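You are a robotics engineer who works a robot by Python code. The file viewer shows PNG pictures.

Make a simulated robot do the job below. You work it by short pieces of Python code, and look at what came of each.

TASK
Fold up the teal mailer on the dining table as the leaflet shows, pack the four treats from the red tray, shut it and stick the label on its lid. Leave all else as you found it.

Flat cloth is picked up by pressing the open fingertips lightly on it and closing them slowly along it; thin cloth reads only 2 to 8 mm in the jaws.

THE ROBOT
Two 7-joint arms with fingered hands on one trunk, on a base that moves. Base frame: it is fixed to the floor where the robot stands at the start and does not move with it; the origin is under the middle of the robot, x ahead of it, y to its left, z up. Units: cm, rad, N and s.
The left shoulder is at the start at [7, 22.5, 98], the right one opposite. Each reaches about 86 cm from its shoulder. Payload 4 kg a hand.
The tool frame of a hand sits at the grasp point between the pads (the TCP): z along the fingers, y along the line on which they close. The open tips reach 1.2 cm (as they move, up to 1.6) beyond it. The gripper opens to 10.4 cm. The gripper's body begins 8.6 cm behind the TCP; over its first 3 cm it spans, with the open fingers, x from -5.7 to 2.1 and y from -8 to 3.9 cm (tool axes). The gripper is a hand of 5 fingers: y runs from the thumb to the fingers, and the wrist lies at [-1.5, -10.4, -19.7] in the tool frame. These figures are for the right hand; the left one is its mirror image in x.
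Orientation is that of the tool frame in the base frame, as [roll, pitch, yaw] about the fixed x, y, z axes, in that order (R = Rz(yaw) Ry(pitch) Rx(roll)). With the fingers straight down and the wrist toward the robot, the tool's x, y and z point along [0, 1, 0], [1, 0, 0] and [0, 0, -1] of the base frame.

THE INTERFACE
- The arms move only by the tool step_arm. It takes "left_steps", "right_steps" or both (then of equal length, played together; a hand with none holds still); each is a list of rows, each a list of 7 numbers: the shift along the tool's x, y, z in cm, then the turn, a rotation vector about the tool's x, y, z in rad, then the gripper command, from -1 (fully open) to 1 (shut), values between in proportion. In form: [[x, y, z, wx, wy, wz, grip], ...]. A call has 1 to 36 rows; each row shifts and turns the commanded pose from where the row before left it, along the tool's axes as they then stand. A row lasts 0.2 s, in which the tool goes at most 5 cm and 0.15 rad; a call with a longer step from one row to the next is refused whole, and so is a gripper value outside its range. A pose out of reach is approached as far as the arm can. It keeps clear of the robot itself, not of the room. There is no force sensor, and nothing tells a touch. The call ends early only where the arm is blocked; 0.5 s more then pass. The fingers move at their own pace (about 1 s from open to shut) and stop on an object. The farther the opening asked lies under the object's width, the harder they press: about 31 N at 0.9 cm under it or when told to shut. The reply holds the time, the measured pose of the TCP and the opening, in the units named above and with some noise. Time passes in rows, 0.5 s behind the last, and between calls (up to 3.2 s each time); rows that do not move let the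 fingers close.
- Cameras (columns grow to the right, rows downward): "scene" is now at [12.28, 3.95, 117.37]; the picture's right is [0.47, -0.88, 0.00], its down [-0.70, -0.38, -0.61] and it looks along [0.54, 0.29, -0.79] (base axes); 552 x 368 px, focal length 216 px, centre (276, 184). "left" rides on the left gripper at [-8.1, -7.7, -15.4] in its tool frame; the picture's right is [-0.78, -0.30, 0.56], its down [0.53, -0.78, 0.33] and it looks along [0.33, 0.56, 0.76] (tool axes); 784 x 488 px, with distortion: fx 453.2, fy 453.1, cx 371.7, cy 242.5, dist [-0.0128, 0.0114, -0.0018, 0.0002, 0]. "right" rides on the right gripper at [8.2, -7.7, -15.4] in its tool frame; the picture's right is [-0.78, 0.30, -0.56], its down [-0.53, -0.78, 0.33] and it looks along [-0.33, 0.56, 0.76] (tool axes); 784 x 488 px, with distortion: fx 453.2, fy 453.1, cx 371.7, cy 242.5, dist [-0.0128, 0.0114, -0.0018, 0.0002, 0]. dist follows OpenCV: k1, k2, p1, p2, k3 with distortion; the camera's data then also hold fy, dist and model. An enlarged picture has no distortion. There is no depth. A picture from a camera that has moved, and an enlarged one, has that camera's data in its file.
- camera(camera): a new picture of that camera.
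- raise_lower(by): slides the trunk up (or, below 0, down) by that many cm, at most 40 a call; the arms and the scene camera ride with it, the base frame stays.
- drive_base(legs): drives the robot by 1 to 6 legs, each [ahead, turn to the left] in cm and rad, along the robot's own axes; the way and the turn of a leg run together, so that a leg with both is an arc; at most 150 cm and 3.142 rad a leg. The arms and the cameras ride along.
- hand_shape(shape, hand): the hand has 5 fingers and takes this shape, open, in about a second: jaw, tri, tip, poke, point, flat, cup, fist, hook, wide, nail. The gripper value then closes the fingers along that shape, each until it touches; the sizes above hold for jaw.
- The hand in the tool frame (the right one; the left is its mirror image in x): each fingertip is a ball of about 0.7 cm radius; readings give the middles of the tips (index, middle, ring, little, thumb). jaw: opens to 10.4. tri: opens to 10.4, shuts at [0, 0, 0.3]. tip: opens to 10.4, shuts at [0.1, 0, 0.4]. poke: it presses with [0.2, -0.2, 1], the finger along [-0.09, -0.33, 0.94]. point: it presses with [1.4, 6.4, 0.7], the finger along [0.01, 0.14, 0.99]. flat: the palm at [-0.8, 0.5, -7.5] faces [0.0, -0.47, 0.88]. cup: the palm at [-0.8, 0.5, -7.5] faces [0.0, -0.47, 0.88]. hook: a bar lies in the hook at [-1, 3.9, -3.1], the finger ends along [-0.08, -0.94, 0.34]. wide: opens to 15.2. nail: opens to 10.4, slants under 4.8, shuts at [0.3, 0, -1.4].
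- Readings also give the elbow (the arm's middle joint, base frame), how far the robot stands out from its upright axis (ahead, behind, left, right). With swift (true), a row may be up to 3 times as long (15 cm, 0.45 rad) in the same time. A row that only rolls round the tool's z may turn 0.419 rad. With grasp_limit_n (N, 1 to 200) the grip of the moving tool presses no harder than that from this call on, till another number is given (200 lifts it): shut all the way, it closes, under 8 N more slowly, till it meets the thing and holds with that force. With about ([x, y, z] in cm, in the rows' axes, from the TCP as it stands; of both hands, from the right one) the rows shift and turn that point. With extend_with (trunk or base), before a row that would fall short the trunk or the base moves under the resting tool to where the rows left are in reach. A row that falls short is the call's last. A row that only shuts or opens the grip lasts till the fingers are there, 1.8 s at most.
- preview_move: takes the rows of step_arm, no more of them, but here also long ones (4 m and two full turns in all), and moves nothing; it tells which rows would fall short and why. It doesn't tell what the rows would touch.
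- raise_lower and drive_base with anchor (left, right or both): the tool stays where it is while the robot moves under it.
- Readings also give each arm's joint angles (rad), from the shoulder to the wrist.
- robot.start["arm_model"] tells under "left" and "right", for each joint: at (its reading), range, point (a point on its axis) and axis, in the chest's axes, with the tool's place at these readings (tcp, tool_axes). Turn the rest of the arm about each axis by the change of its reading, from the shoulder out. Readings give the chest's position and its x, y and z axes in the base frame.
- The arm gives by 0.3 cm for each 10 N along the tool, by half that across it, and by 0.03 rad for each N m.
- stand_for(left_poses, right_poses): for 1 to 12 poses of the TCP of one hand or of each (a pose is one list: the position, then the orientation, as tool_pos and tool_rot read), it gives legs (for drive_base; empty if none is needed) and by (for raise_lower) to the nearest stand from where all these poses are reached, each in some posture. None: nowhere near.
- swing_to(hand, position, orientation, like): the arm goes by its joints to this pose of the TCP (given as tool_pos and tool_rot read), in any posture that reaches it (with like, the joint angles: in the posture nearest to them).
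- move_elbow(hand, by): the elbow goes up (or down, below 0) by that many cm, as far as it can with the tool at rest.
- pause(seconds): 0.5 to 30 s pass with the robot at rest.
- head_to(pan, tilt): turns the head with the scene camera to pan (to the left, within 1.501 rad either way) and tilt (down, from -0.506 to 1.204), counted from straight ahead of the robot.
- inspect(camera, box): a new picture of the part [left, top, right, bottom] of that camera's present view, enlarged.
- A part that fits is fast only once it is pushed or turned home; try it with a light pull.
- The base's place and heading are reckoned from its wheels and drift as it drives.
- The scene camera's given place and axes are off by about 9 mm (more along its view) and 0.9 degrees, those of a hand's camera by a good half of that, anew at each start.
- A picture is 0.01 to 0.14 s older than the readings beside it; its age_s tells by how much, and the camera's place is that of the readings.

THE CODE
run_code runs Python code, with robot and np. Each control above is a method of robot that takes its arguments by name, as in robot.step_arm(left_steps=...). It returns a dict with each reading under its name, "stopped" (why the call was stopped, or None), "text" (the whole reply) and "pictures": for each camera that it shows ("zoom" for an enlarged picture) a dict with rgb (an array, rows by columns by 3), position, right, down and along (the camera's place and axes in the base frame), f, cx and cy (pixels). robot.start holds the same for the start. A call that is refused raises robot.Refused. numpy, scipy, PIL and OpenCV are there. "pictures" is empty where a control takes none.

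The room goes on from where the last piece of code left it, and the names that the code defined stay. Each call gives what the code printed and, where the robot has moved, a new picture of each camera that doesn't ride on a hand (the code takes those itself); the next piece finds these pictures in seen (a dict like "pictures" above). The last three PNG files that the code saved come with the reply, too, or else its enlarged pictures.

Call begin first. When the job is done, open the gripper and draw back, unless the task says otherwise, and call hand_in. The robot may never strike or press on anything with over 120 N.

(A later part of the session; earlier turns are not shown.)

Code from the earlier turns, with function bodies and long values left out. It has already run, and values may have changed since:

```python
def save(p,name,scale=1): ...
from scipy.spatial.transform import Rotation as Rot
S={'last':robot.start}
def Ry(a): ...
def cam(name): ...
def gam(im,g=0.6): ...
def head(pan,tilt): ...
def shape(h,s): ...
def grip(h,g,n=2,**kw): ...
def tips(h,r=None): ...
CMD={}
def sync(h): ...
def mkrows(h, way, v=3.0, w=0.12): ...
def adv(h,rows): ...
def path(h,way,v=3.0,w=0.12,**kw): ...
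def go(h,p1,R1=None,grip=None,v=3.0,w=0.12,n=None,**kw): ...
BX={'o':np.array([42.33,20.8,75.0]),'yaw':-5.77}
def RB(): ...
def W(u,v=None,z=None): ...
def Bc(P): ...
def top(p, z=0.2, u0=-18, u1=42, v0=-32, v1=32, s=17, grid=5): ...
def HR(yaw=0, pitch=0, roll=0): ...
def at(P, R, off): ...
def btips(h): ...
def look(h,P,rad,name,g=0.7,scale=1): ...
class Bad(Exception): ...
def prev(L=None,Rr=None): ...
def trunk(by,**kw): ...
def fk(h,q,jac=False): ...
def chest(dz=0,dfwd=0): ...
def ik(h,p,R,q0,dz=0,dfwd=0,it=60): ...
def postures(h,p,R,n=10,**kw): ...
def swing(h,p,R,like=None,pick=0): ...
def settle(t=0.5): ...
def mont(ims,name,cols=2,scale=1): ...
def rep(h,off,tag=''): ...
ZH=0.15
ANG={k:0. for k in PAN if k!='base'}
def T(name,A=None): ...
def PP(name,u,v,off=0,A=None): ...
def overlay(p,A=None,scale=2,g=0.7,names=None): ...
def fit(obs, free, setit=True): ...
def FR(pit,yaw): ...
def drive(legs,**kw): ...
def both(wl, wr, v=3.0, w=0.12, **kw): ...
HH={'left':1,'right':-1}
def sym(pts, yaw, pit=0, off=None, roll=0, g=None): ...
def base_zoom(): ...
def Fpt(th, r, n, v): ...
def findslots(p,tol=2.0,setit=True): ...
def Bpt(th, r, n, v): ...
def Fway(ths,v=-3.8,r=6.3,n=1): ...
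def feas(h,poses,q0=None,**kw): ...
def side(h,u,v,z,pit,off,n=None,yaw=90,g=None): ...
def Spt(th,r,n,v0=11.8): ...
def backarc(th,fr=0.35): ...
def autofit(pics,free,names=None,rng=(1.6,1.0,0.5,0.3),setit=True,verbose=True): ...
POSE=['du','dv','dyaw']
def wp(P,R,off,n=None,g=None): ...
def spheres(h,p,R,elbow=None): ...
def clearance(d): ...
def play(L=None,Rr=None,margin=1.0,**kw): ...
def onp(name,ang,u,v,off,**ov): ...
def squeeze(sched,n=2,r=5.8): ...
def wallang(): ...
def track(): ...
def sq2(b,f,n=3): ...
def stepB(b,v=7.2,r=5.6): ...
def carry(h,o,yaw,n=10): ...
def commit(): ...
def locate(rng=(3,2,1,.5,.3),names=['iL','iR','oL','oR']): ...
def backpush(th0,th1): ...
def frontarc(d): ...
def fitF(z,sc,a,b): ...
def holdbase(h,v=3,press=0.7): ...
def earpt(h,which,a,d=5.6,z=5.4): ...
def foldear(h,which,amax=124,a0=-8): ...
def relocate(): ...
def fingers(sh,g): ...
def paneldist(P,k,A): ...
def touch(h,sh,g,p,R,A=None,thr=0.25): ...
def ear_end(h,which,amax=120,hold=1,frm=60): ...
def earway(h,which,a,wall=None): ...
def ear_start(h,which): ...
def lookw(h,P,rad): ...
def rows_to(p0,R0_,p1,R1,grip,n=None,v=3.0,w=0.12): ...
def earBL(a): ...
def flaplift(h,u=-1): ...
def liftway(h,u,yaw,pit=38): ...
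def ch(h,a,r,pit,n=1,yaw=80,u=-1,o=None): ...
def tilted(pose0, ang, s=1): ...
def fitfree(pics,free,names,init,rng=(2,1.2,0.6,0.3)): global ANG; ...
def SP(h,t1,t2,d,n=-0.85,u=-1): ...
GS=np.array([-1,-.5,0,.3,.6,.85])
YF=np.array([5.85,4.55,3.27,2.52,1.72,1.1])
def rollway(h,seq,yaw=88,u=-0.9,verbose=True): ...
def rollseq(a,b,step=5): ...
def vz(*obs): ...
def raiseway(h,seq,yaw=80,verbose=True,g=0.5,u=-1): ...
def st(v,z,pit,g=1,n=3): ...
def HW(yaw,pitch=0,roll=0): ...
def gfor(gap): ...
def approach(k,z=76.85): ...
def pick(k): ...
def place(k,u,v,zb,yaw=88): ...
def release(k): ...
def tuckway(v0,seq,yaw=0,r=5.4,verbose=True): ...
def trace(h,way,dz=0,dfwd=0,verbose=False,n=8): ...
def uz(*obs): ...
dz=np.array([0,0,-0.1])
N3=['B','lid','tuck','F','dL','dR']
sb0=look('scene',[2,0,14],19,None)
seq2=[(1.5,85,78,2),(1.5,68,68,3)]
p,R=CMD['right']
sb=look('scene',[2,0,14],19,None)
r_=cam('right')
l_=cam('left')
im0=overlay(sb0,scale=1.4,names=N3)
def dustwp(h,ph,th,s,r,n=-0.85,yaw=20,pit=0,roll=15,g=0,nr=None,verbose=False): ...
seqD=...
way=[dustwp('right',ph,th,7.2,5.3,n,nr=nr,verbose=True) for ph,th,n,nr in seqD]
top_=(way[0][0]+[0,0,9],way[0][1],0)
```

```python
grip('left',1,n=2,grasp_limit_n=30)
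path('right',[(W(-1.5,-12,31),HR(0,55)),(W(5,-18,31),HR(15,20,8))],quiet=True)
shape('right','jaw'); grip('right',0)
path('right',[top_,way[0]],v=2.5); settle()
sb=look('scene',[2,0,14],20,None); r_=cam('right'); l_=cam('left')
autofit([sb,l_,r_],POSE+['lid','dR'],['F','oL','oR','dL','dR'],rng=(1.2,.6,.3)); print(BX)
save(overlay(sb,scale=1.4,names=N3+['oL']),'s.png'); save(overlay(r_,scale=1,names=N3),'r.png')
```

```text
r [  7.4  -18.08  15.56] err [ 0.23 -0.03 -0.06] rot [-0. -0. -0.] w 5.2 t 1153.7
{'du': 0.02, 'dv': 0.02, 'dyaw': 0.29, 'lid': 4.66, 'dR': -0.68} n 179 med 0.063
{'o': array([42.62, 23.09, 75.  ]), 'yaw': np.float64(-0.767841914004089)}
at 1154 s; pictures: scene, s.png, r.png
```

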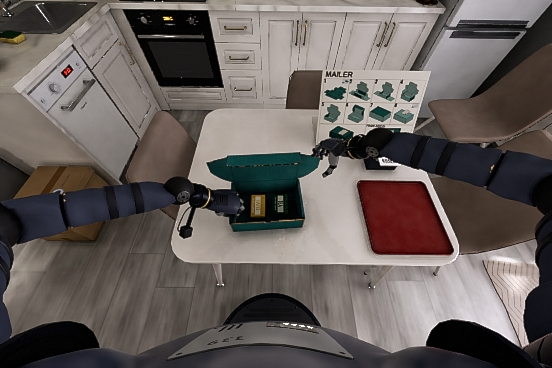

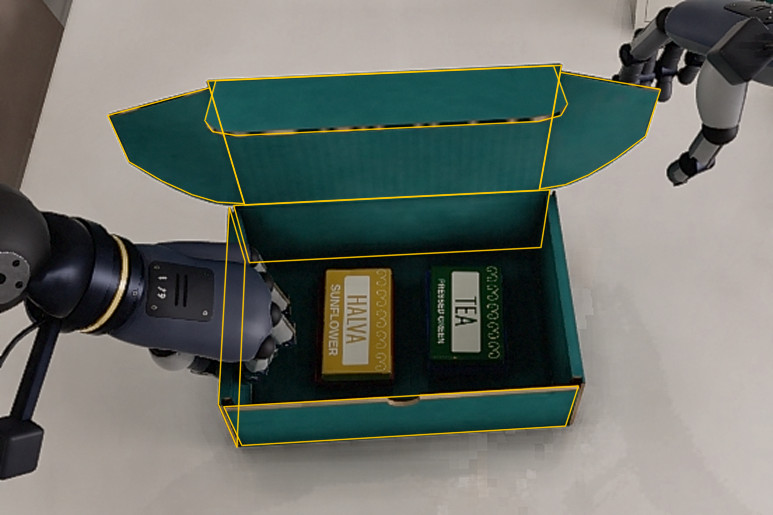

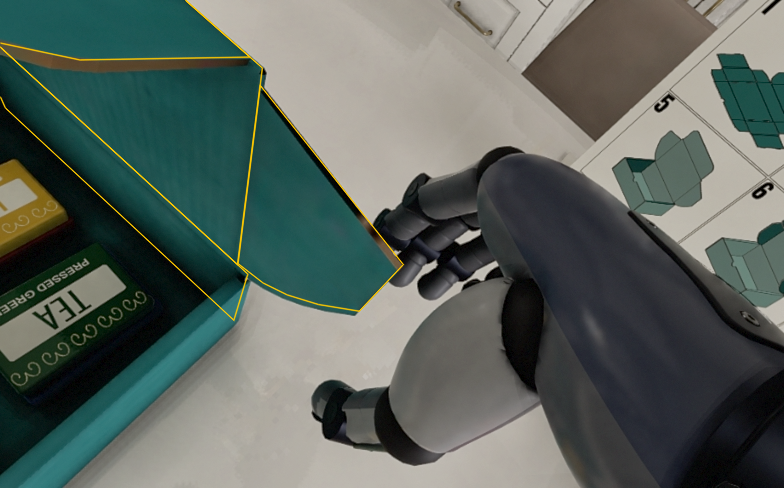

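```python
way=[dustwp('right',ph,th,7.2,5.3,n,nr=nr) for ph,th,n,nr in seqD]
path('right',way[1:6]); settle()
sb=look('scene',[2,0,14],20,None); r_=cam('right'); l_=cam('left')
ANG.update(lid=11,dR=50)
autofit([sb,l_,r_],POSE+['lid','dR'],['F','oL','oR','dL','dR','tuck'],rng=(2,1.2,.6,.3)); print(BX,btips('right')[0])
save(overlay(sb,scale=1.4,names=N3+['oL']),'s.png'); save(overlay(r_,scale=1,names=N3),'r.png')
```

```text
r [  0.59 -16.95  14.99] err [ 0.13 -0.15  0.19] rot [-0.1 -0.1 -0.3] w 5.19 t 1156.9
{'du': -0.62, 'dv': -0.1, 'dyaw': -2.14, 'lid': 19.93, 'dR': 25.22} n 217 med 0.068
{'o': array([41.99, 23.  , 75.  ]), 'yaw': np.float64(-2.903406908253703)} [  4.59 -14.94  14.76]
at 1157 s; pictures: scene, s.png, r.png
```

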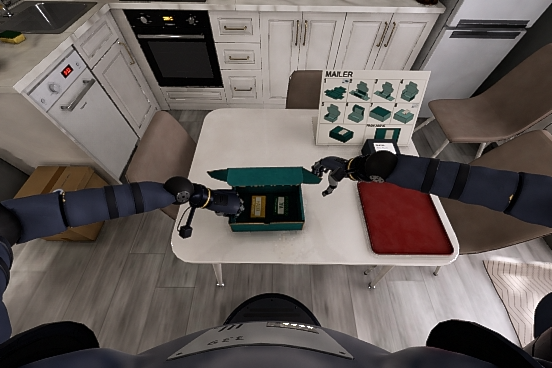

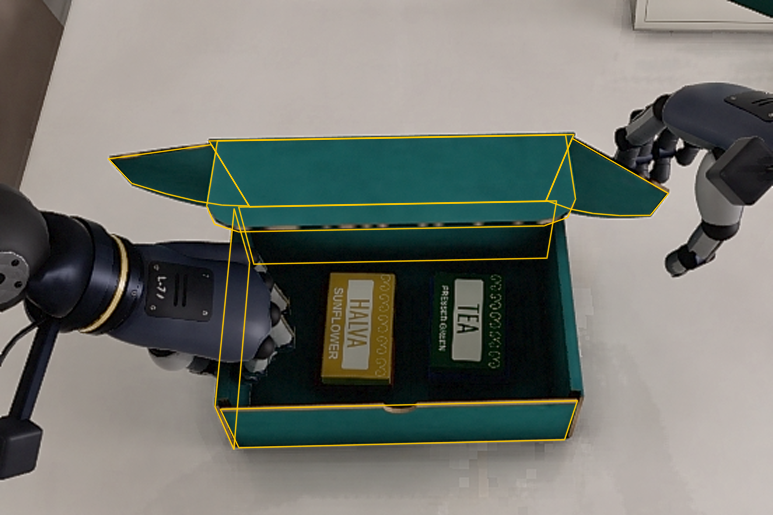

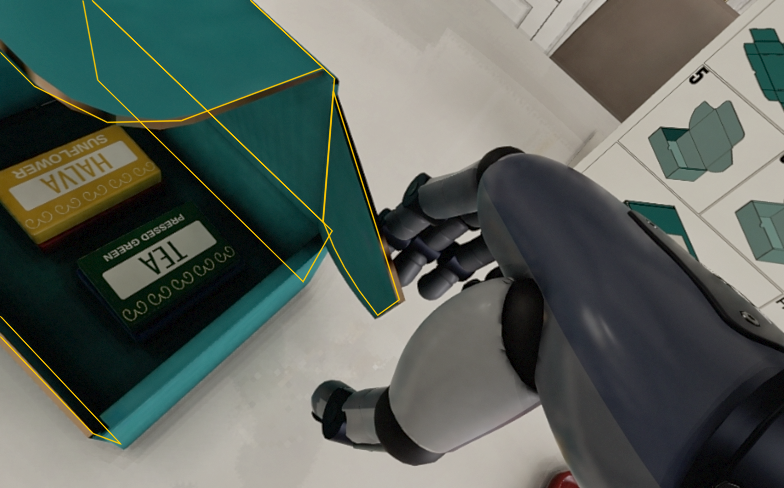

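```python
def flapcoords(h,k,P=None):
    R_,t_=T(k); Q=((btips(h)[0] if P is None else P)-t_)@R_; return round(Q[0]-15.7,2),round(abs(Q[1])-11,2),round(Q[2]-ZH,2)
print(flapcoords('right','dR'))
s_,r0,_=flapcoords('right','dR')
way=[dustwp('right',ph,th,s_,r0+0.15,nr=2) for ph,th in [(22,35),(20,47),(15,60)]]
path('right',way); settle()
sb=look('scene',[2,0,14],20,None); r_=cam('right'); l_=cam('left')
ANG.update(lid=15,dR=58)
autofit([sb,l_,r_],POSE+['lid','dR'],['F','oL','oR','dL','dR','tuck'],rng=(2,1.2,.6,.3)); print(BX,flapcoords('right','dR'))
save(overlay(sb,scale=1.4,names=N3+['oL']),'s.png'); save(overlay(r_,scale=1,names=N3),'r.png')
```

```text
(np.float64(7.39), np.float64(4.03), np.float64(-0.69))
r [  0.41 -15.77  14.79] err [ 0.12 -0.2   0.07] rot [-0.4 -0.4 -0.5] w 5.15 t 1159.0
{'du': -0.24, 'dv': 0.03, 'dyaw': -0.78, 'lid': 17.22, 'dR': 47.7} n 215 med 0.059
{'o': array([41.75, 23.04, 75.  ]), 'yaw': np.float64(-3.683182161261297)} (np.float64(7.38), np.float64(3.74), np.float64(-0.6))
at 1160 s; pictures: scene, s.png, r.png
```

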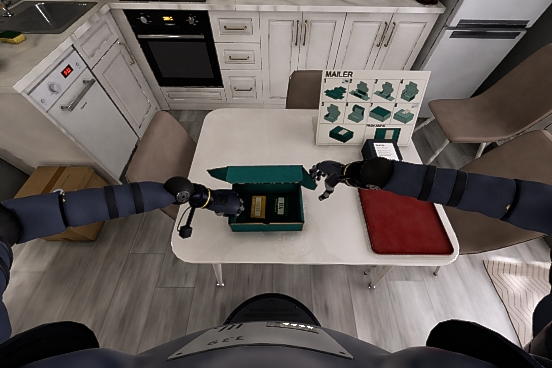

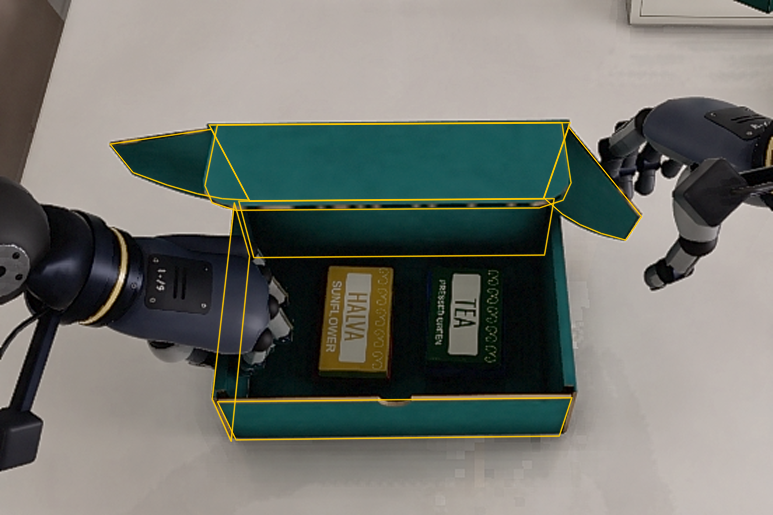

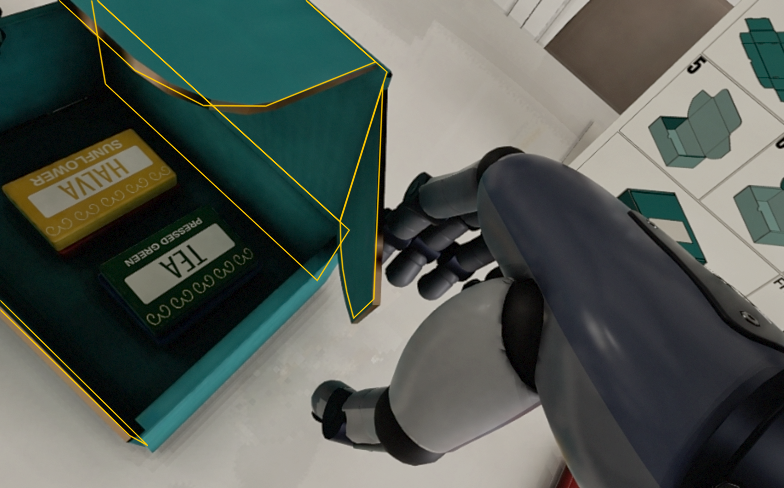

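```python
way=[dustwp('right',ph,th,7.4,r,-0.45,nr=2) for ph,th,r in [(15,62,4.1),(12,76,4.3),(10,88,4.4),(9,96,4.4)]]
path('right',way); settle()
sb=look('scene',[2,0,14],20,None); r_=cam('right'); l_=cam('left')
ANG.update(lid=9,dR=93)
autofit([sb,l_,r_],POSE+['lid'],['F','oL','oR','dL','tuck'],rng=(1.2,.6,.3)); print(BX,flapcoords('right','dR'),btips('right')[0])
save(overlay(sb,scale=1.4,names=N3+['oL']),'s.png'); save(overlay(r_,scale=1,names=N3),'r.png'); save(overlay(l_,scale=1,names=N3),'l.png')
```

```text
r [ -0.13 -13.02  14.93] err [ 0.11 -0.28 -0.11] rot [-0.4 -0.1 -0.4] w 5.2 t 1161.5
{'du': 0.2, 'dv': 0.04, 'dyaw': 0.88, 'lid': 15.98} n 176 med 0.057
{'o': array([41.96, 23.06, 75.  ]), 'yaw': np.float64(-2.8017542907211617)} (np.float64(7.7), np.float64(3.7), np.float64(-0.6)) [  2.42 -11.41  14.62]
at 1162 s; pictures: scene, s.png, r.png, l.png
```

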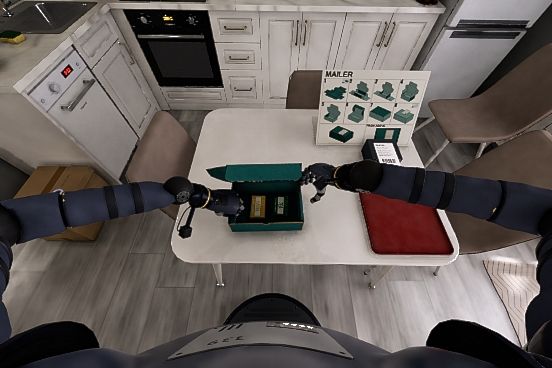

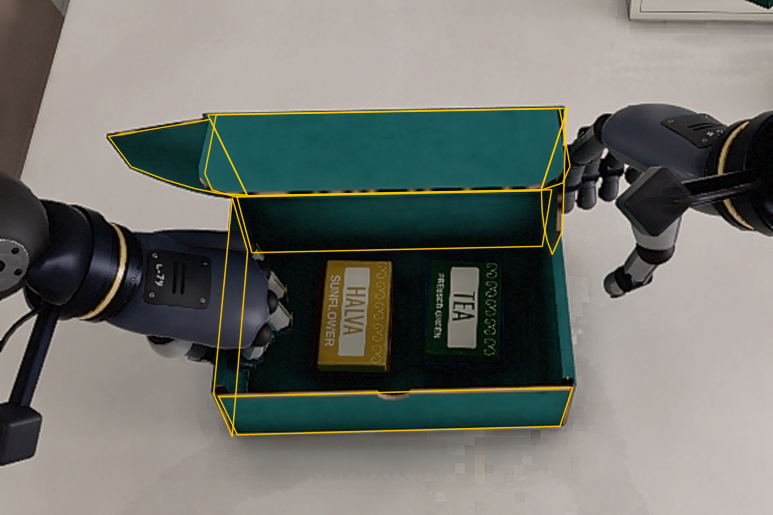

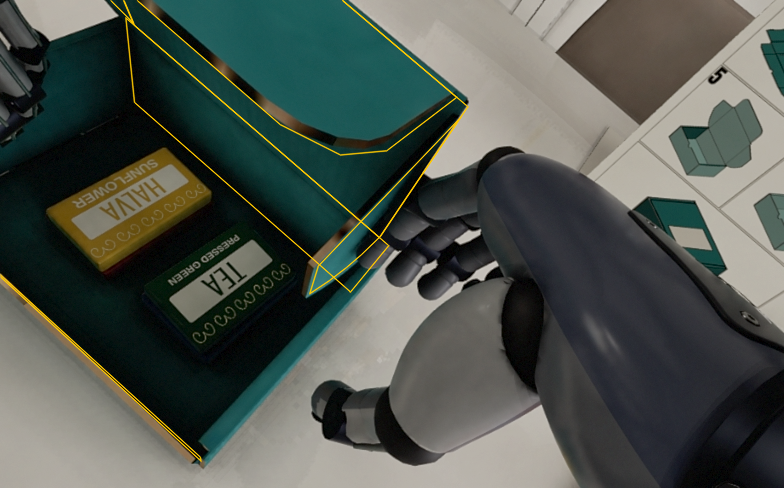

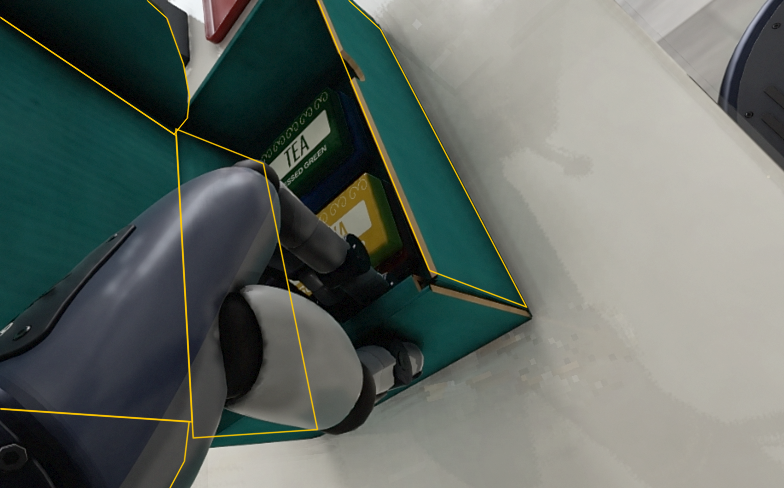

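```python
way=[dustwp('right',ph,th,7.6,r,n,nr=2) for ph,th,r,n in [(14,78,3.9,-.7),(13,62,4.0,-.85),(13,50,4.2,-1.5)]]
path('right',way); settle()
sb=look('scene',[2,0,14],20,None); r_=cam('right'); l_=cam('left')
ANG.update(lid=13,dR=60)
autofit([sb,l_,r_],POSE+['lid','dR','tuck'],['F','oL','oR','dL','dR','tuck'],rng=(1.2,.6,.3)); print(BX)
save(overlay(sb,scale=1.4,names=N3+['oL']),'s.png'); save(overlay(r_,scale=1,names=N3),'r.png')
```

```text
r [  1.47 -16.77  15.39] err [ 0.07 -0.18  0.11] rot [ 0.1 -0.1 -0. ] w 5.2 t 1163.7
{'du': 0.25, 'dv': -0.06, 'dyaw': 0.88, 'lid': 11.21, 'dR': 59.97, 'tuck': -16.01} n 177 med 0.084
{'o': array([42.2 , 22.99, 75.  ]), 'yaw': np.float64(-1.9239982907103472)}
at 1164 s; pictures: scene, s.png, r.png
```

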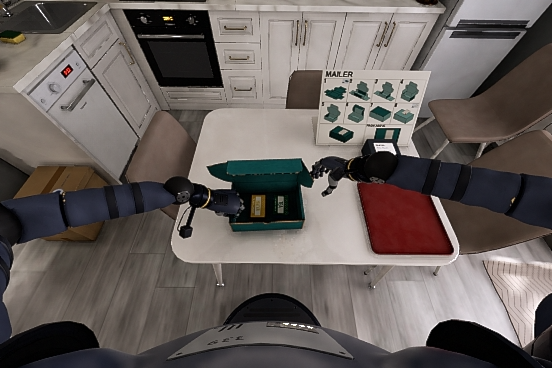

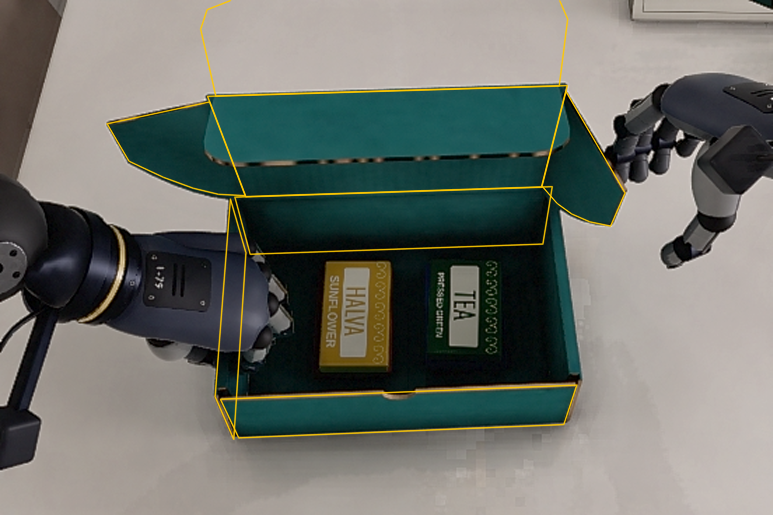

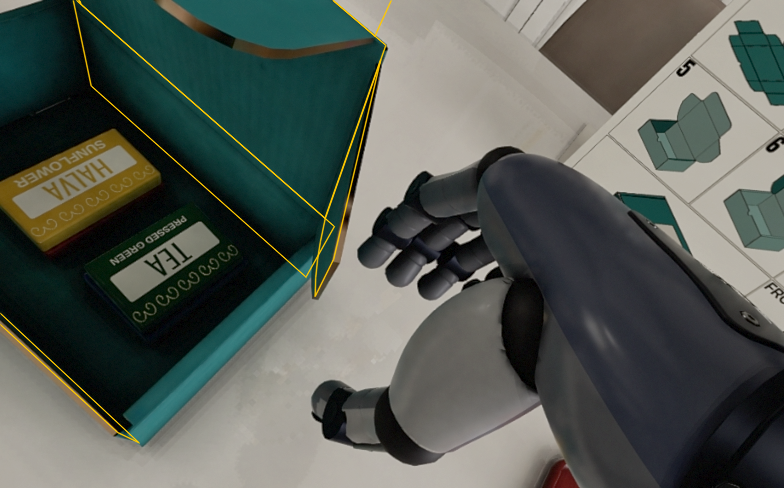

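```python
ANG['tuck']=63
R=HR(88,0,-22); p=W(-3.8,-11.8,5.7); print(Bc(p+R@np.array([0,0,-10])),touch('right','jaw',0.1,p,R,dict(ANG,lid=20),thr=2))
wr=[(W(-1,-22,17),HR(40,0,5),0.1),(W(-8,-18,14),HR(75,0,-15)),(p+R@np.array([0,0,-6]),R),(p,R)]
feas('right',[w[:2] for w in wr])
rows=mkrows('right',wr); print(len(rows),{k:v for k,v in clearance({'right':rows}).items() if v[0]<8},prev(Rr=rows))
def sweep(h,sh,way,A=None,thr=0.6):
    p,R=CMD[h]; out=[]
    for i,r in enumerate(mkrows(h,way)):
        p=p+R@np.array(r[:3]); R=R@Rot.from_rotvec(r[3:6]).as_matrix(); t=touch(h,sh,min(r[6],0.85),p,R,A,thr=thr)
        if t: out.append((i,t))
    return out
print(sweep('right','jaw',wr))
```

```text
[ -7.54 -11.67  14.97] ['F:i0.8 1.6', 'oR:ttip 1.9', 'iR:mtip 1.8', 'iR:itip 1.8', 'iR:rtip 1.8', 'iR:ltip 1.9', 'dR:palm 1.8']
   r [ 0.77  1.06 -1.12  1.92  1.18 -0.79  0.07] err 0.0 margin 0.59 elbow [-30.41 -50.93  41.32]
   r [ 0.54  1.07 -1.08  2.13  0.99 -0.74 -0.47] err 0.0 margin 0.39 elbow [-33.49 -50.89  38.86]
   r [ 0.54  0.86 -1.12  2.01  0.94 -0.75 -0.72] err 0.0 margin 0.5 elbow [-30.62 -46.77  34.13]
   r [ 0.5   0.77 -1.12  1.8   0.99 -0.66 -0.89] err 0.0 margin 0.72 elbow [-30.27 -44.55  31.8 ]
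15 {} []
[]
at 1164 s; pictures: scene
```

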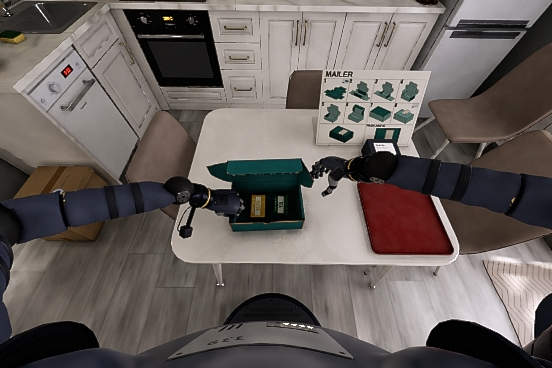

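```python
path('right',wr,quiet=True); settle()
grip('left',0.2,n=3)
grip('right',1,n=4,grasp_limit_n=30)
pl_,Rl=CMD['left']; wl=[(pl_+Rl@np.array([0,0,-5.5]),Rl),(W(-7,20,15),HR(-70,0,5)),(W(-4,24,24),HR(-45,5,-5))]
print(sweep('left','jaw',wl)); path('left',wl,quiet=True); settle()
sb=look('scene',[2,0,14],20,None); r_=cam('right'); l_=cam('left')
autofit([sb,l_,r_],POSE+['lid'],['F','oL','oR','dL','dR','tuck'],rng=(1.2,.6,.3)); print(BX)
save(overlay(sb,scale=1.4,names=N3+['oL']),'s.png')
seqL=[(11,0,-2.5,None),(11,0,-0.85,3),(16,10,-.8,2),(21,22,-.7,2),(23,35,-.6,2),(21,48,-.5,2),(17,62,-.45,2),(15,76,-.45,2),(14,88,-.45,2),(14,96,-.45,2)]
way=[dustwp('left',ph,th,7.2,5.2,n,nr=nr) for ph,th,n,nr in seqL]
top_=(way[0][0]+[0,0,9],way[0][1],0)
print(S['last']['left_joint angles']); feas('left',[top_[:2]]+[w[:2] for w in way[::3]])
```

```text
[]
{'du': 0.47, 'dv': -0.24, 'dyaw': -1.35, 'lid': 11.19} n 244 med 0.073
{'o': array([42.67, 22.73, 75.  ]), 'yaw': np.float64(-3.277512962019231)}
[0.141, 1.189, -0.311, 2.14, -1.798, 0.93, 3.009]
   l [ 0.43  0.11  0.11  1.85 -2.61  1.74  3.  ] err 0.1 margin 0.0 elbow [-25.6   25.39  24.39]
   l [ 0.29  0.13  0.08  1.73 -2.59  1.48  2.92] err 0.0 margin 0.08 elbow [-29.83  26.07  22.56]
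   l [ 0.14  0.08  0.13  1.89 -2.61  1.51  2.89] err 0.0 margin 0.11 elbow [-34.51  24.83  21.07]
   l [ 0.07  0.02  0.11  1.97 -2.67  1.51  2.89] err 0.0 margin 0.11 elbow [-37.05  22.74  20.51]
   l [ 0.05 -0.03  0.06  2.   -2.74  1.5   2.92] err 0.0 margin 0.08 elbow [-37.56  20.81  20.46]
at 1176 s; pictures: scene, s.png
```

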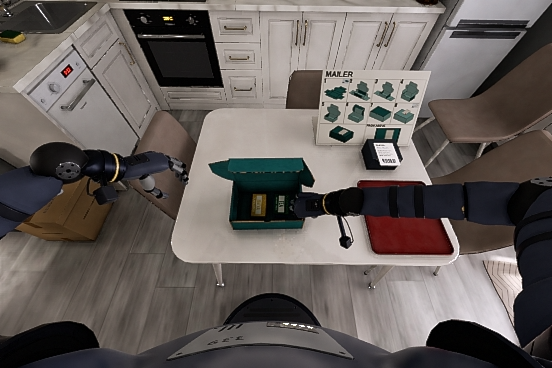

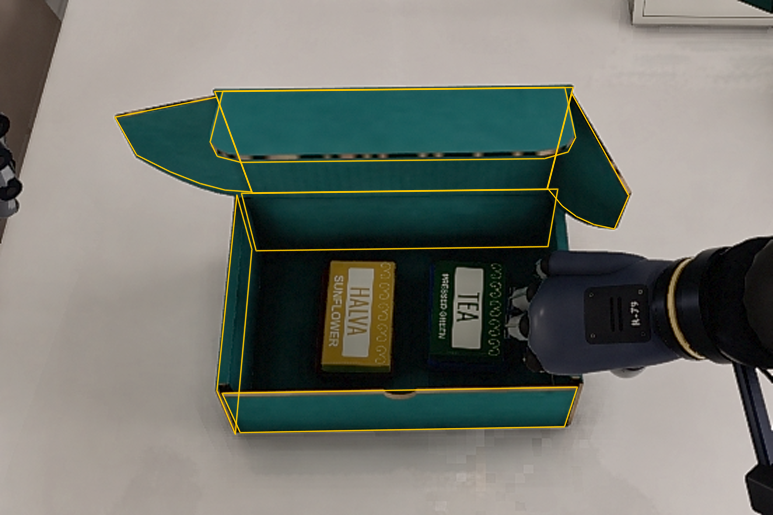

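```python
path('left',[(W(3,26,34),HR(-45,5,-8))],quiet=True)
p1,R1=W(4,25,34),HR(-35,5,-12)
q1,e,m,el=ik('left',p1,R1,[0.8,0.9,-0.85,1.9,1.0,-1.0,0.4]); print(q1,e,m,el,S['last']['left_joint angles'])
if e<0.3 and q1[5]<0: swing('left',p1,R1,like=q1)
feas('left',[top_[:2]]+[w[:2] for w in way[::3]])
```

```text
[ 0.81  1.14 -0.66  1.87  1.56 -1.11  0.  ] 1.5888218580782548e-14 0.6439902707421274 [-28.91  51.18  44.18] [0.653, 1.019, -0.386, 1.852, -1.614, 1.318, 2.923]
left None [ 4.04 24.91 34.03] [0.791, 1.133, -0.639, 1.869, 1.545, -1.112, 0.002] [-28.72  50.78  44.12]
   l [ 0.78  0.92 -0.84  1.85  1.11 -1.04  0.48] err 0.0 margin 0.67 elbow [-25.19  46.96  39.35]
   l [ 0.61  0.85 -0.84  1.72  1.01 -0.88  0.39] err 0.0 margin 0.8 elbow [-26.71  45.35  35.45]
   l [ 0.48  0.93 -0.82  1.88  0.92 -0.85  0.5 ] err 0.0 margin 0.64 elbow [-30.07  47.19  35.52]
   l [ 0.43  0.91 -0.83  1.96  0.8  -0.87  0.6 ] err 0.0 margin 0.55 elbow [-30.9   46.87  34.6 ]
   l [ 0.44  0.85 -0.86  1.99  0.71 -0.93  0.67] err 0.0 margin 0.53 elbow [-30.03  45.35  33.19]
at 1184 s; pictures: scene
```

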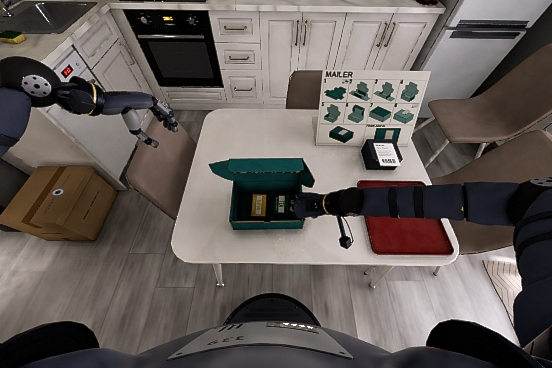

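```python
grip('left',0)
print(sweep('left','jaw',[top_,way[0]]))
path('left',[top_,way[0]],v=2.5,quiet=True)
fw=[0,0.25,0.6,0.9,1.0]
ww=[(w[0]+RB()@np.array([-f,0,0]),)+w[1:] for w,f in zip(way[1:6],fw)]
path('left',ww); settle()
sb=look('scene',[2,0,14],20,None); r_=cam('right'); l_=cam('left')
ANG.update(lid=20,dL=45)
autofit([sb,l_,r_],POSE+['lid','dL'],['F','oL','oR','dL','dR','tuck'],rng=(2,1.2,.6,.3)); print(BX,flapcoords('left','dL'))
save(overlay(sb,scale=1.4,names=N3+['oL']),'s.png'); save(overlay(l_,scale=1,names=N3),'l.png')
```

```text
[]
l [-1.71 16.53 13.96] err [-0.1  -0.07  0.07] rot [ 0.2 -0.4  0.3] w 5.17 t 1189.1
{'du': -0.59, 'dv': 0.11, 'dyaw': 3.26, 'lid': 17.86, 'dL': 52.13} n 165 med 0.06
{'o': array([42.08, 22.87, 75.  ]), 'yaw': np.float64(-0.01990667239442434)} (np.float64(7.02), np.float64(5.22), np.float64(-0.58))
at 1190 s; pictures: scene, s.png, l.png
```

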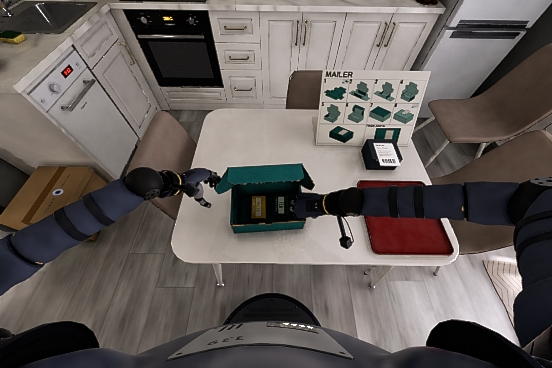

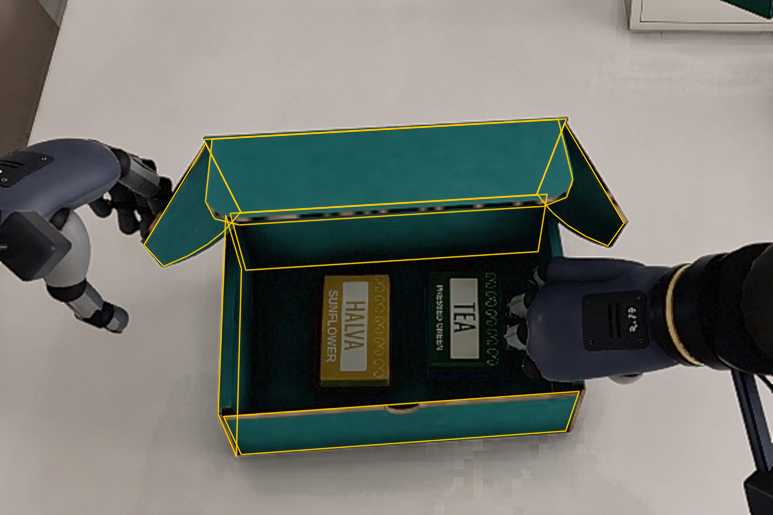

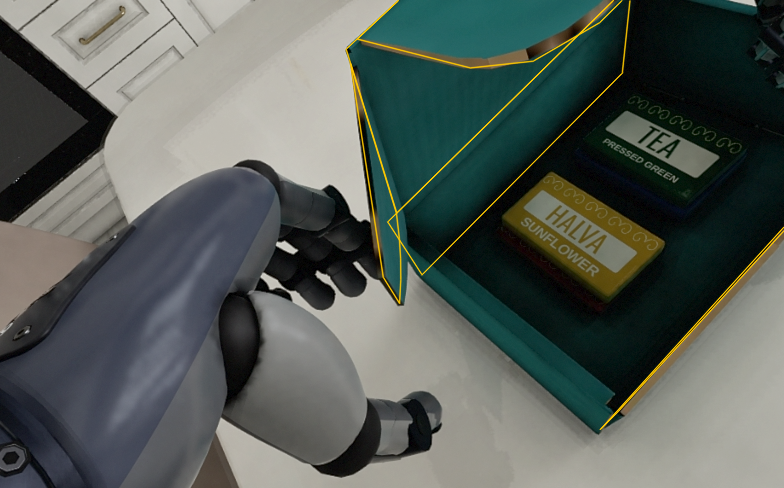

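```python
way=[dustwp('left',ph,th,7.0,r,-0.5,nr=2) for ph,th,r in [(15,64,5.1),(13,77,5.0),(11,88,4.9),(10,95,4.8)]]
path('left',way); settle()
l0=cam('left'); print(btips('left')[0])
way=[dustwp('left',ph,th,7.0,r,n,nr=2) for ph,th,r,n in [(10,78,4.8,-.7),(10,62,4.8,-.85),(10,50,4.8,-1.5)]]
path('left',way,quiet=True); settle()
sb=look('scene',[2,0,14],20,None); r_=cam('right'); l_=cam('left')
ANG.update(lid=12,dL=60)
autofit([sb,l_,r_],POSE+['lid','dL'],['F','oL','oR','dL','dR','tuck'],rng=(2,1.2,.6,.3)); print(BX)
save(overlay(sb,scale=1.4,names=N3+['oL']),'s.png'); mont([gam(l0['rgb']),overlay(l_,scale=1,names=N3)],'l.png',2)
```

```text
l [-0.76 12.75 14.52] err [-0.07 -0.08  0.03] rot [-0.1  0.1  0.2] w 5.22 t 1191.6
[ 2.03 10.98 14.24]
{'du': 0.81, 'dv': -0.27, 'dyaw': -3.3, 'lid': 12.47, 'dL': 62.34} n 206 med 0.06
{'o': array([42.9 , 22.59, 75.  ]), 'yaw': np.float64(-3.3247964061206443)}
at 1194 s; pictures: scene, s.png, l.png
```

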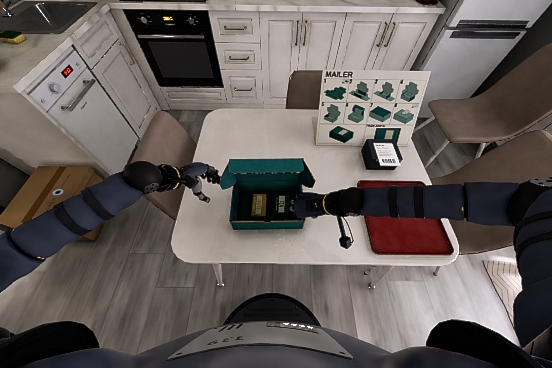

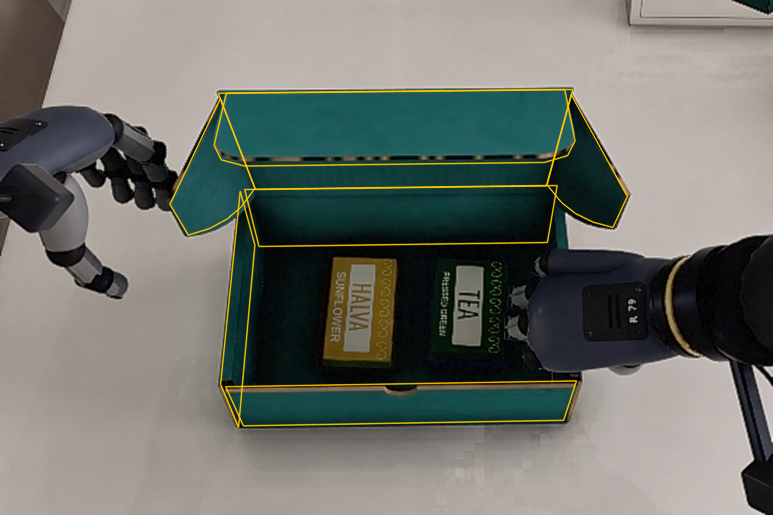

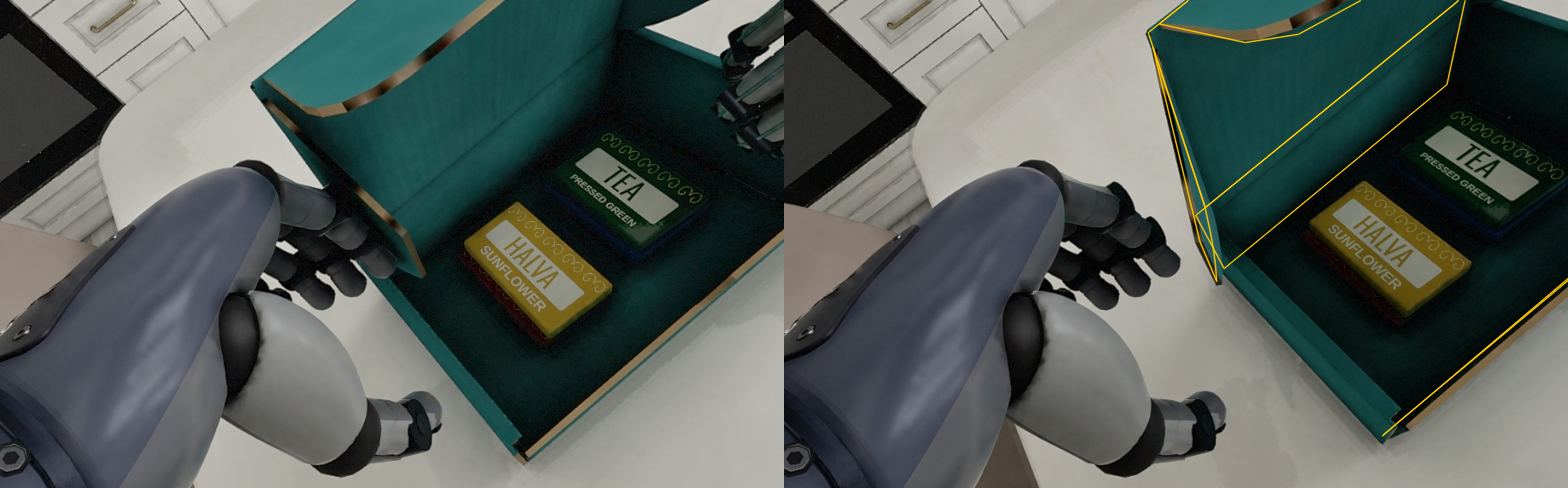

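```python
grip('right',0.1,n=3,grasp_limit_n=25)
p,R=CMD['right']
wR=dustwp('right',12.5,55,10.3,4.2,-1.8)
wr=[(p+R@np.array([0,0,-6]),R),(W(-8,-18,14),HR(75,0,-15)),(W(-2,-22,17),HR(40,0,5),0),wR]
print(sweep('right','jaw',wr)); path('right',wr,quiet=True)
wL=dustwp('left',12.5,55,10.3,4.2,-1.8); print(sweep('left','jaw',[wL])); path('left',[wL],quiet=True); settle()
sb=look('scene',[2,0,14],20,None); r_=cam('right'); l_=cam('left')
autofit([sb,l_,r_],POSE+['lid','dL','dR'],['F','oL','oR','dL','dR','tuck'],rng=(1.2,.6,.3)); print(BX)
save(overlay(sb,scale=1.4,names=N3+['oL']),'s.png')
seqP=[(12.5,62,-.85,0),(12.5,77,-.7,0),(12.5,91,-.45,0),(20,91,-.45,-2),(30,91,-.45,-5),(40,91,-.45,-8),(50,91,-.45,-11),(59,91,-.45,-14)]
for hh in ('left','right'):
    ww=[dustwp(hh,ph,th,10.3,4.0,n,pit=pit,verbose=(hh=='right')) for ph,th,n,pit in seqP]; feas(hh,[w[:2] for w in ww[::3]+ww[-1:]])
```

```text
[]
[]
{'du': -0.37, 'dv': 0.11, 'dyaw': -0.41, 'lid': 11.27, 'dL': 62.11, 'dR': 57.93} n 297 med 0.066
{'o': array([42.53, 22.72, 75.  ]), 'yaw': np.float64(-3.7393115867942335)}
   l [ 0.52  0.93 -0.84  2.    0.87 -0.94  0.62] err 0.0 margin 0.51 elbow [-29.45  47.09  36.05]
   l [ 0.52  0.9  -0.88  2.05  0.79 -0.99  0.7 ] err 0.0 margin 0.47 elbow [-29.07  46.24  35.12]
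   l [ 0.52  0.87 -0.96  2.    0.82 -1.06  0.72] err 0.0 margin 0.51 elbow [-28.85  45.58  34.4 ]
   l [ 0.53  0.85 -0.99  1.96  0.84 -1.08  0.71] err 0.0 margin 0.56 elbow [-28.37  45.05  34.06]
12.5 62 [  2.92 -13.63  17.61] ['dR:itip -0.0']
12.5 77 [  2.32 -12.58  17.49] ['dR:itip -0.1']
12.5 91 [  2.06 -11.38  17.44] ['dR:itip -0.4']
20 91 [  0.89 -11.38  16.59] ['dR:itip -0.4']
30 91 [ -0.48 -11.38  15.24] ['dR:itip -0.4']
40 91 [ -1.59 -11.38  13.66] ['lid:i0.8 0.4', 'dR:itip -0.4']
50 91 [ -2.41 -11.38  11.92] ['lid:i0.8 0.3', 'dR:itip -0.4']
59 91 [ -2.88 -11.38  10.25] ['lid:i1.0 0.2', 'dR:itip -0.4']
   r [ 0.73  0.94 -1.1   1.99  0.83 -0.88  0.76] err 0.0 margin 0.52 elbow [-27.15 -49.09  38.36]
   r [ 0.61  0.85 -0.99  2.03  0.76 -1.    0.77] err 0.0 margin 0.48 elbow [-27.75 -47.31  35.2 ]
   r [ 0.57  0.81 -1.02  1.99  0.79 -1.09  0.76] err 0.0 margin 0.53 elbow [-27.98 -46.28  33.77]
   r [ 0.57  0.78 -1.04  1.94  0.81 -1.11  0.74] err 0.0 margin 0.57 elbow [-27.67 -45.66  33.29]
at 1201 s; pictures: scene, s.png
```

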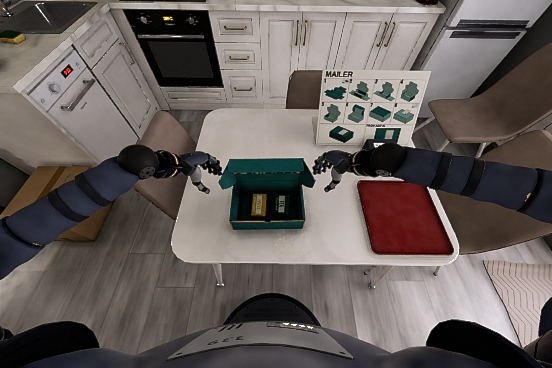

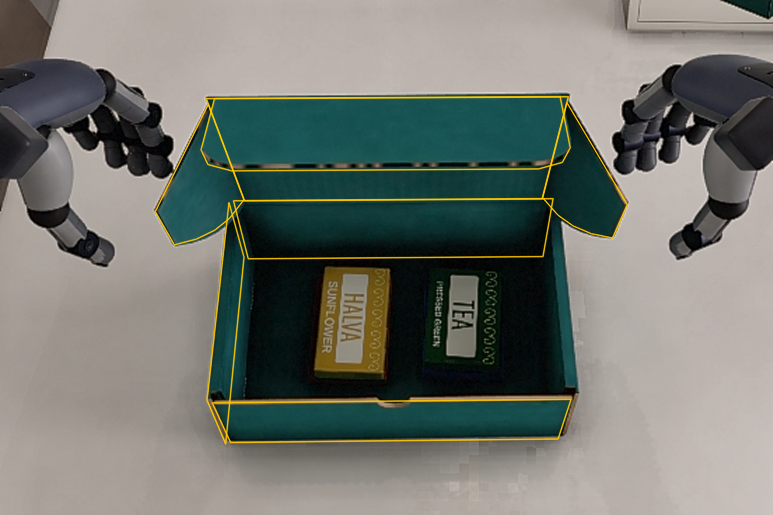

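```python
def two(seq,s=10.3,r=4.0,nr=2,roll=19,**kw):
    wl=[dustwp('left',ph,th,s+ds,r,n,pit=pit,roll=roll,nr=nr) for ph,th,n,pit,ds in seq]; wr=[dustwp('right',ph,th,s+ds,r,n,pit=pit,roll=roll,nr=nr) for ph,th,n,pit,ds in seq]
    both(wl,wr,**kw)
two([(12,60,-.85,0,0),(13,76,-.7,0,0),(13,91,-.55,0,0)],quiet=True); settle()
sb=look('scene',[2,0,14],20,None); r_=cam('right'); l_=cam('left')
ANG.update(lid=13,dL=90,dR=90)
autofit([sb,l_,r_],POSE+['lid'],['F','oL','oR','tuck'],rng=(1.2,.6,.3)); print(BX,btips('left')[0],btips('right')[0])
save(overlay(sb,scale=1.4,names=N3+['oL']),'s.png'); mont([overlay(l_,scale=1,names=['dL','lid']),overlay(r_,scale=1,names=['dR','lid'])],'m.png',2)
```

```text
{'du': 0.31, 'dv': -0.15, 'dyaw': 0.37, 'lid': 14.82} n 190 med 0.046
{'o': array([42.83, 22.55, 75.  ]), 'yaw': np.float64(-3.36981588467655)} [ 1.89 11.65 17.38] [  1.54 -11.36  17.39]
at 1203 s; pictures: scene, s.png, m.png
```

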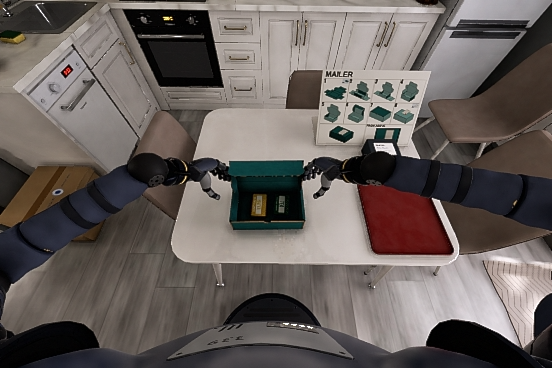

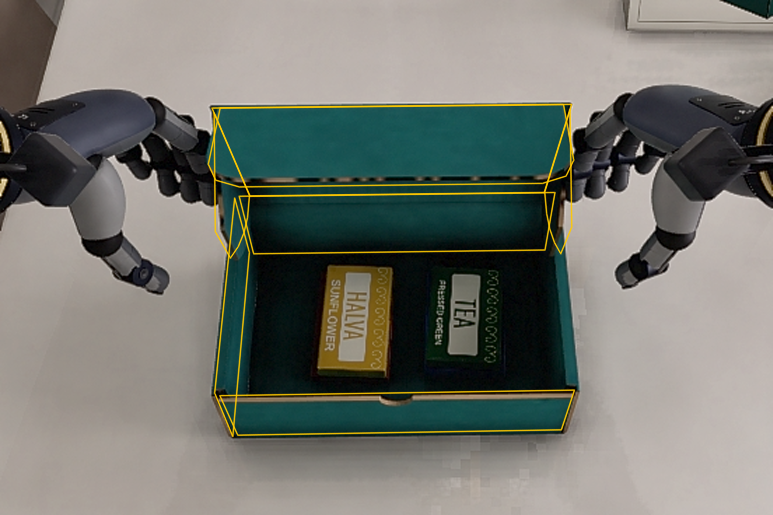

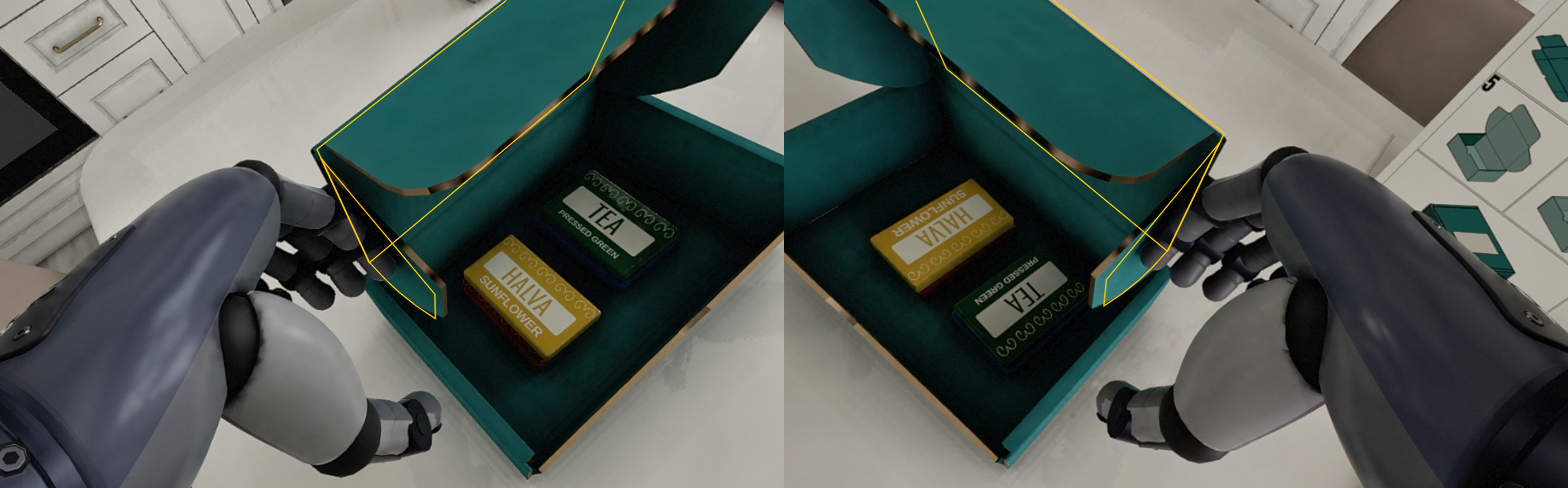

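```python
IO={hh:np.array([-HH[hh]*0.6,3.27,0.35]) for hh in('left','right')}
P0={hh:(Bc(CMD[hh][0]+CMD[hh][1]@IO[hh]),CMD[hh][1].copy()) for hh in IO}; print({k:v[0] for k,v in P0.items()})
BX0=dict(BX)
def dragwp(hh,a,dr=0,nr=2):
    P,R=P0[hh]; c=np.array([7.9,P[1],8.0]); d=P-c; d=d*(1-dr/np.linalg.norm(d)); Q=Ry(-a)
    Rn=RB()@Ry(0.3*a)@RB().T@R
    return wp(c+Q@d,Rn,IO[hh],nr,0)
seq=[(6,0.1),(13,0.2),(20,0.3),(27,0.35)]
print([Bc(dragwp('left',a,d)[0]) for a,d in seq])
both([dragwp('left',a,d) for a,d in seq],[dragwp('right',a,d) for a,d in seq],quiet=True); settle()
sb=look('scene',[0,0,12],20,None); r_=cam('right'); l_=cam('left')
ANG.update(lid=38,dL=92,dR=92)
save(overlay(sb,scale=1.4,names=N3+['oL']),'s.png'); mont([overlay(l_,scale=1,names=['dL','lid','oL']),overlay(r_,scale=1,names=['dR','lid','oR'])],'m.png',2)
```

```text
{'left': array([ 1.74, 11.62, 17.39]), 'right': array([  1.59, -11.34,  17.39])}
[array([-1.97, 13.4 , 16.84]), array([-2.88, 13.4 , 15.95]), array([-3.66, 13.4 , 14.97]), array([-4.33, 13.4 , 13.93])]
at 1206 s; pictures: scene, s.png, m.png
```

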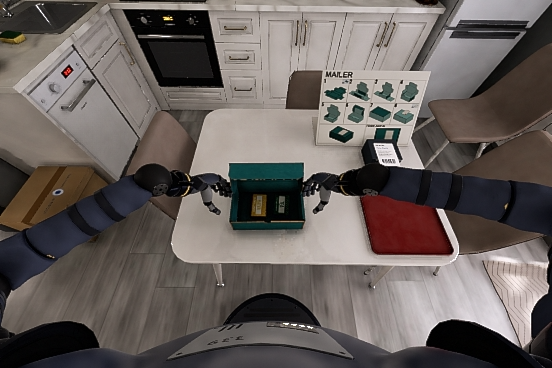

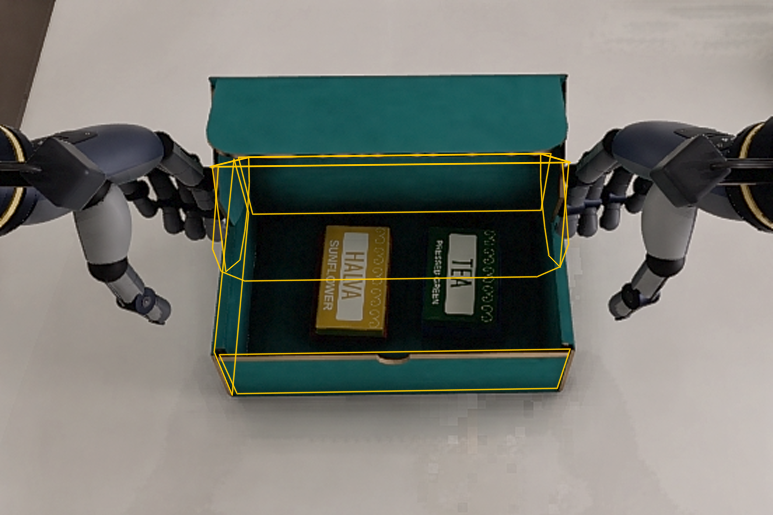

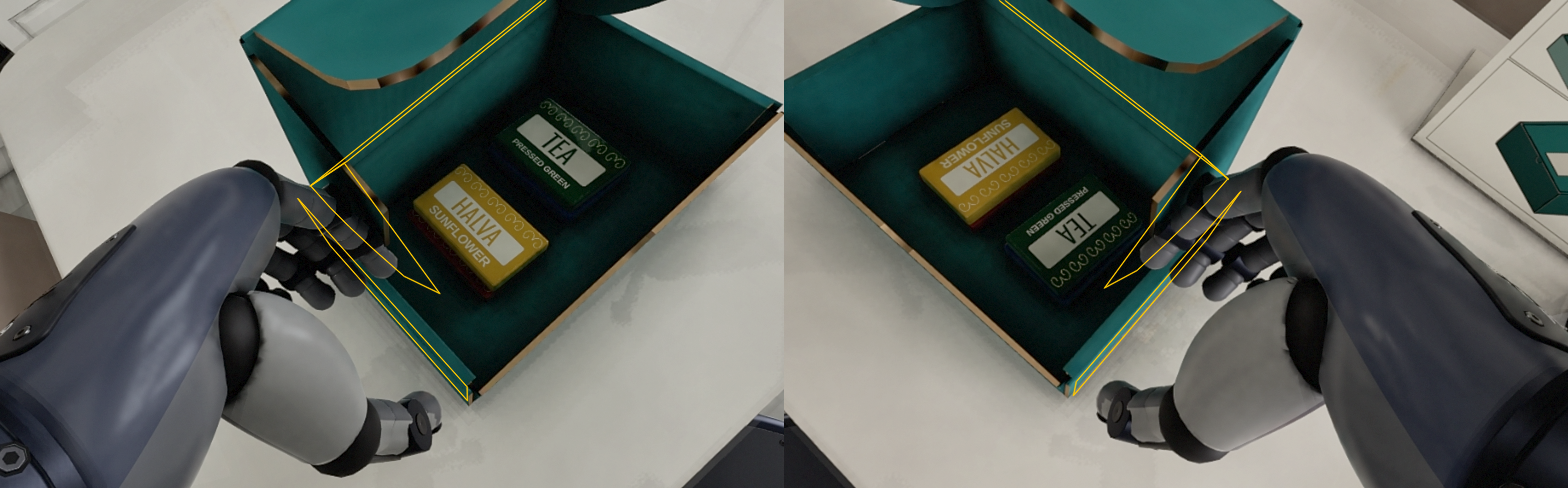

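```python
ANG.update(lid=16,dL=88,dR=88)
autofit([sb,l_,r_],['lid'],['dL','dR','tuck'],rng=(1.2,.6,.3))
a=look('left',[6.5,-11.2,8.5],3,None); b=look('right',[6.5,11.2,8.5],3,None)
c=look('scene',[6,11.3,9],4.5,None); d=look('scene',[6,-11.3,9],4.5,None)
mont([gam(a['rgb'],0.5),gam(b['rgb'],0.5)],'m.png',2); mont([gam(c['rgb'],0.5),gam(d['rgb'],0.5)],'s.png',2,1.4)
print(btips('left')[0],btips('right')[0],flapcoords('left','dL'),flapcoords('right','dR'))
```

```text
{'lid': 17.21} n 97 med 0.059
[-1.64 11.63 13.36] [ -1.55 -11.36  13.37] (np.float64(7.67), np.float64(7.83), np.float64(-0.35)) (np.float64(7.65), np.float64(7.74), np.float64(-0.09))
at 1206 s; pictures: m.png, s.png
```

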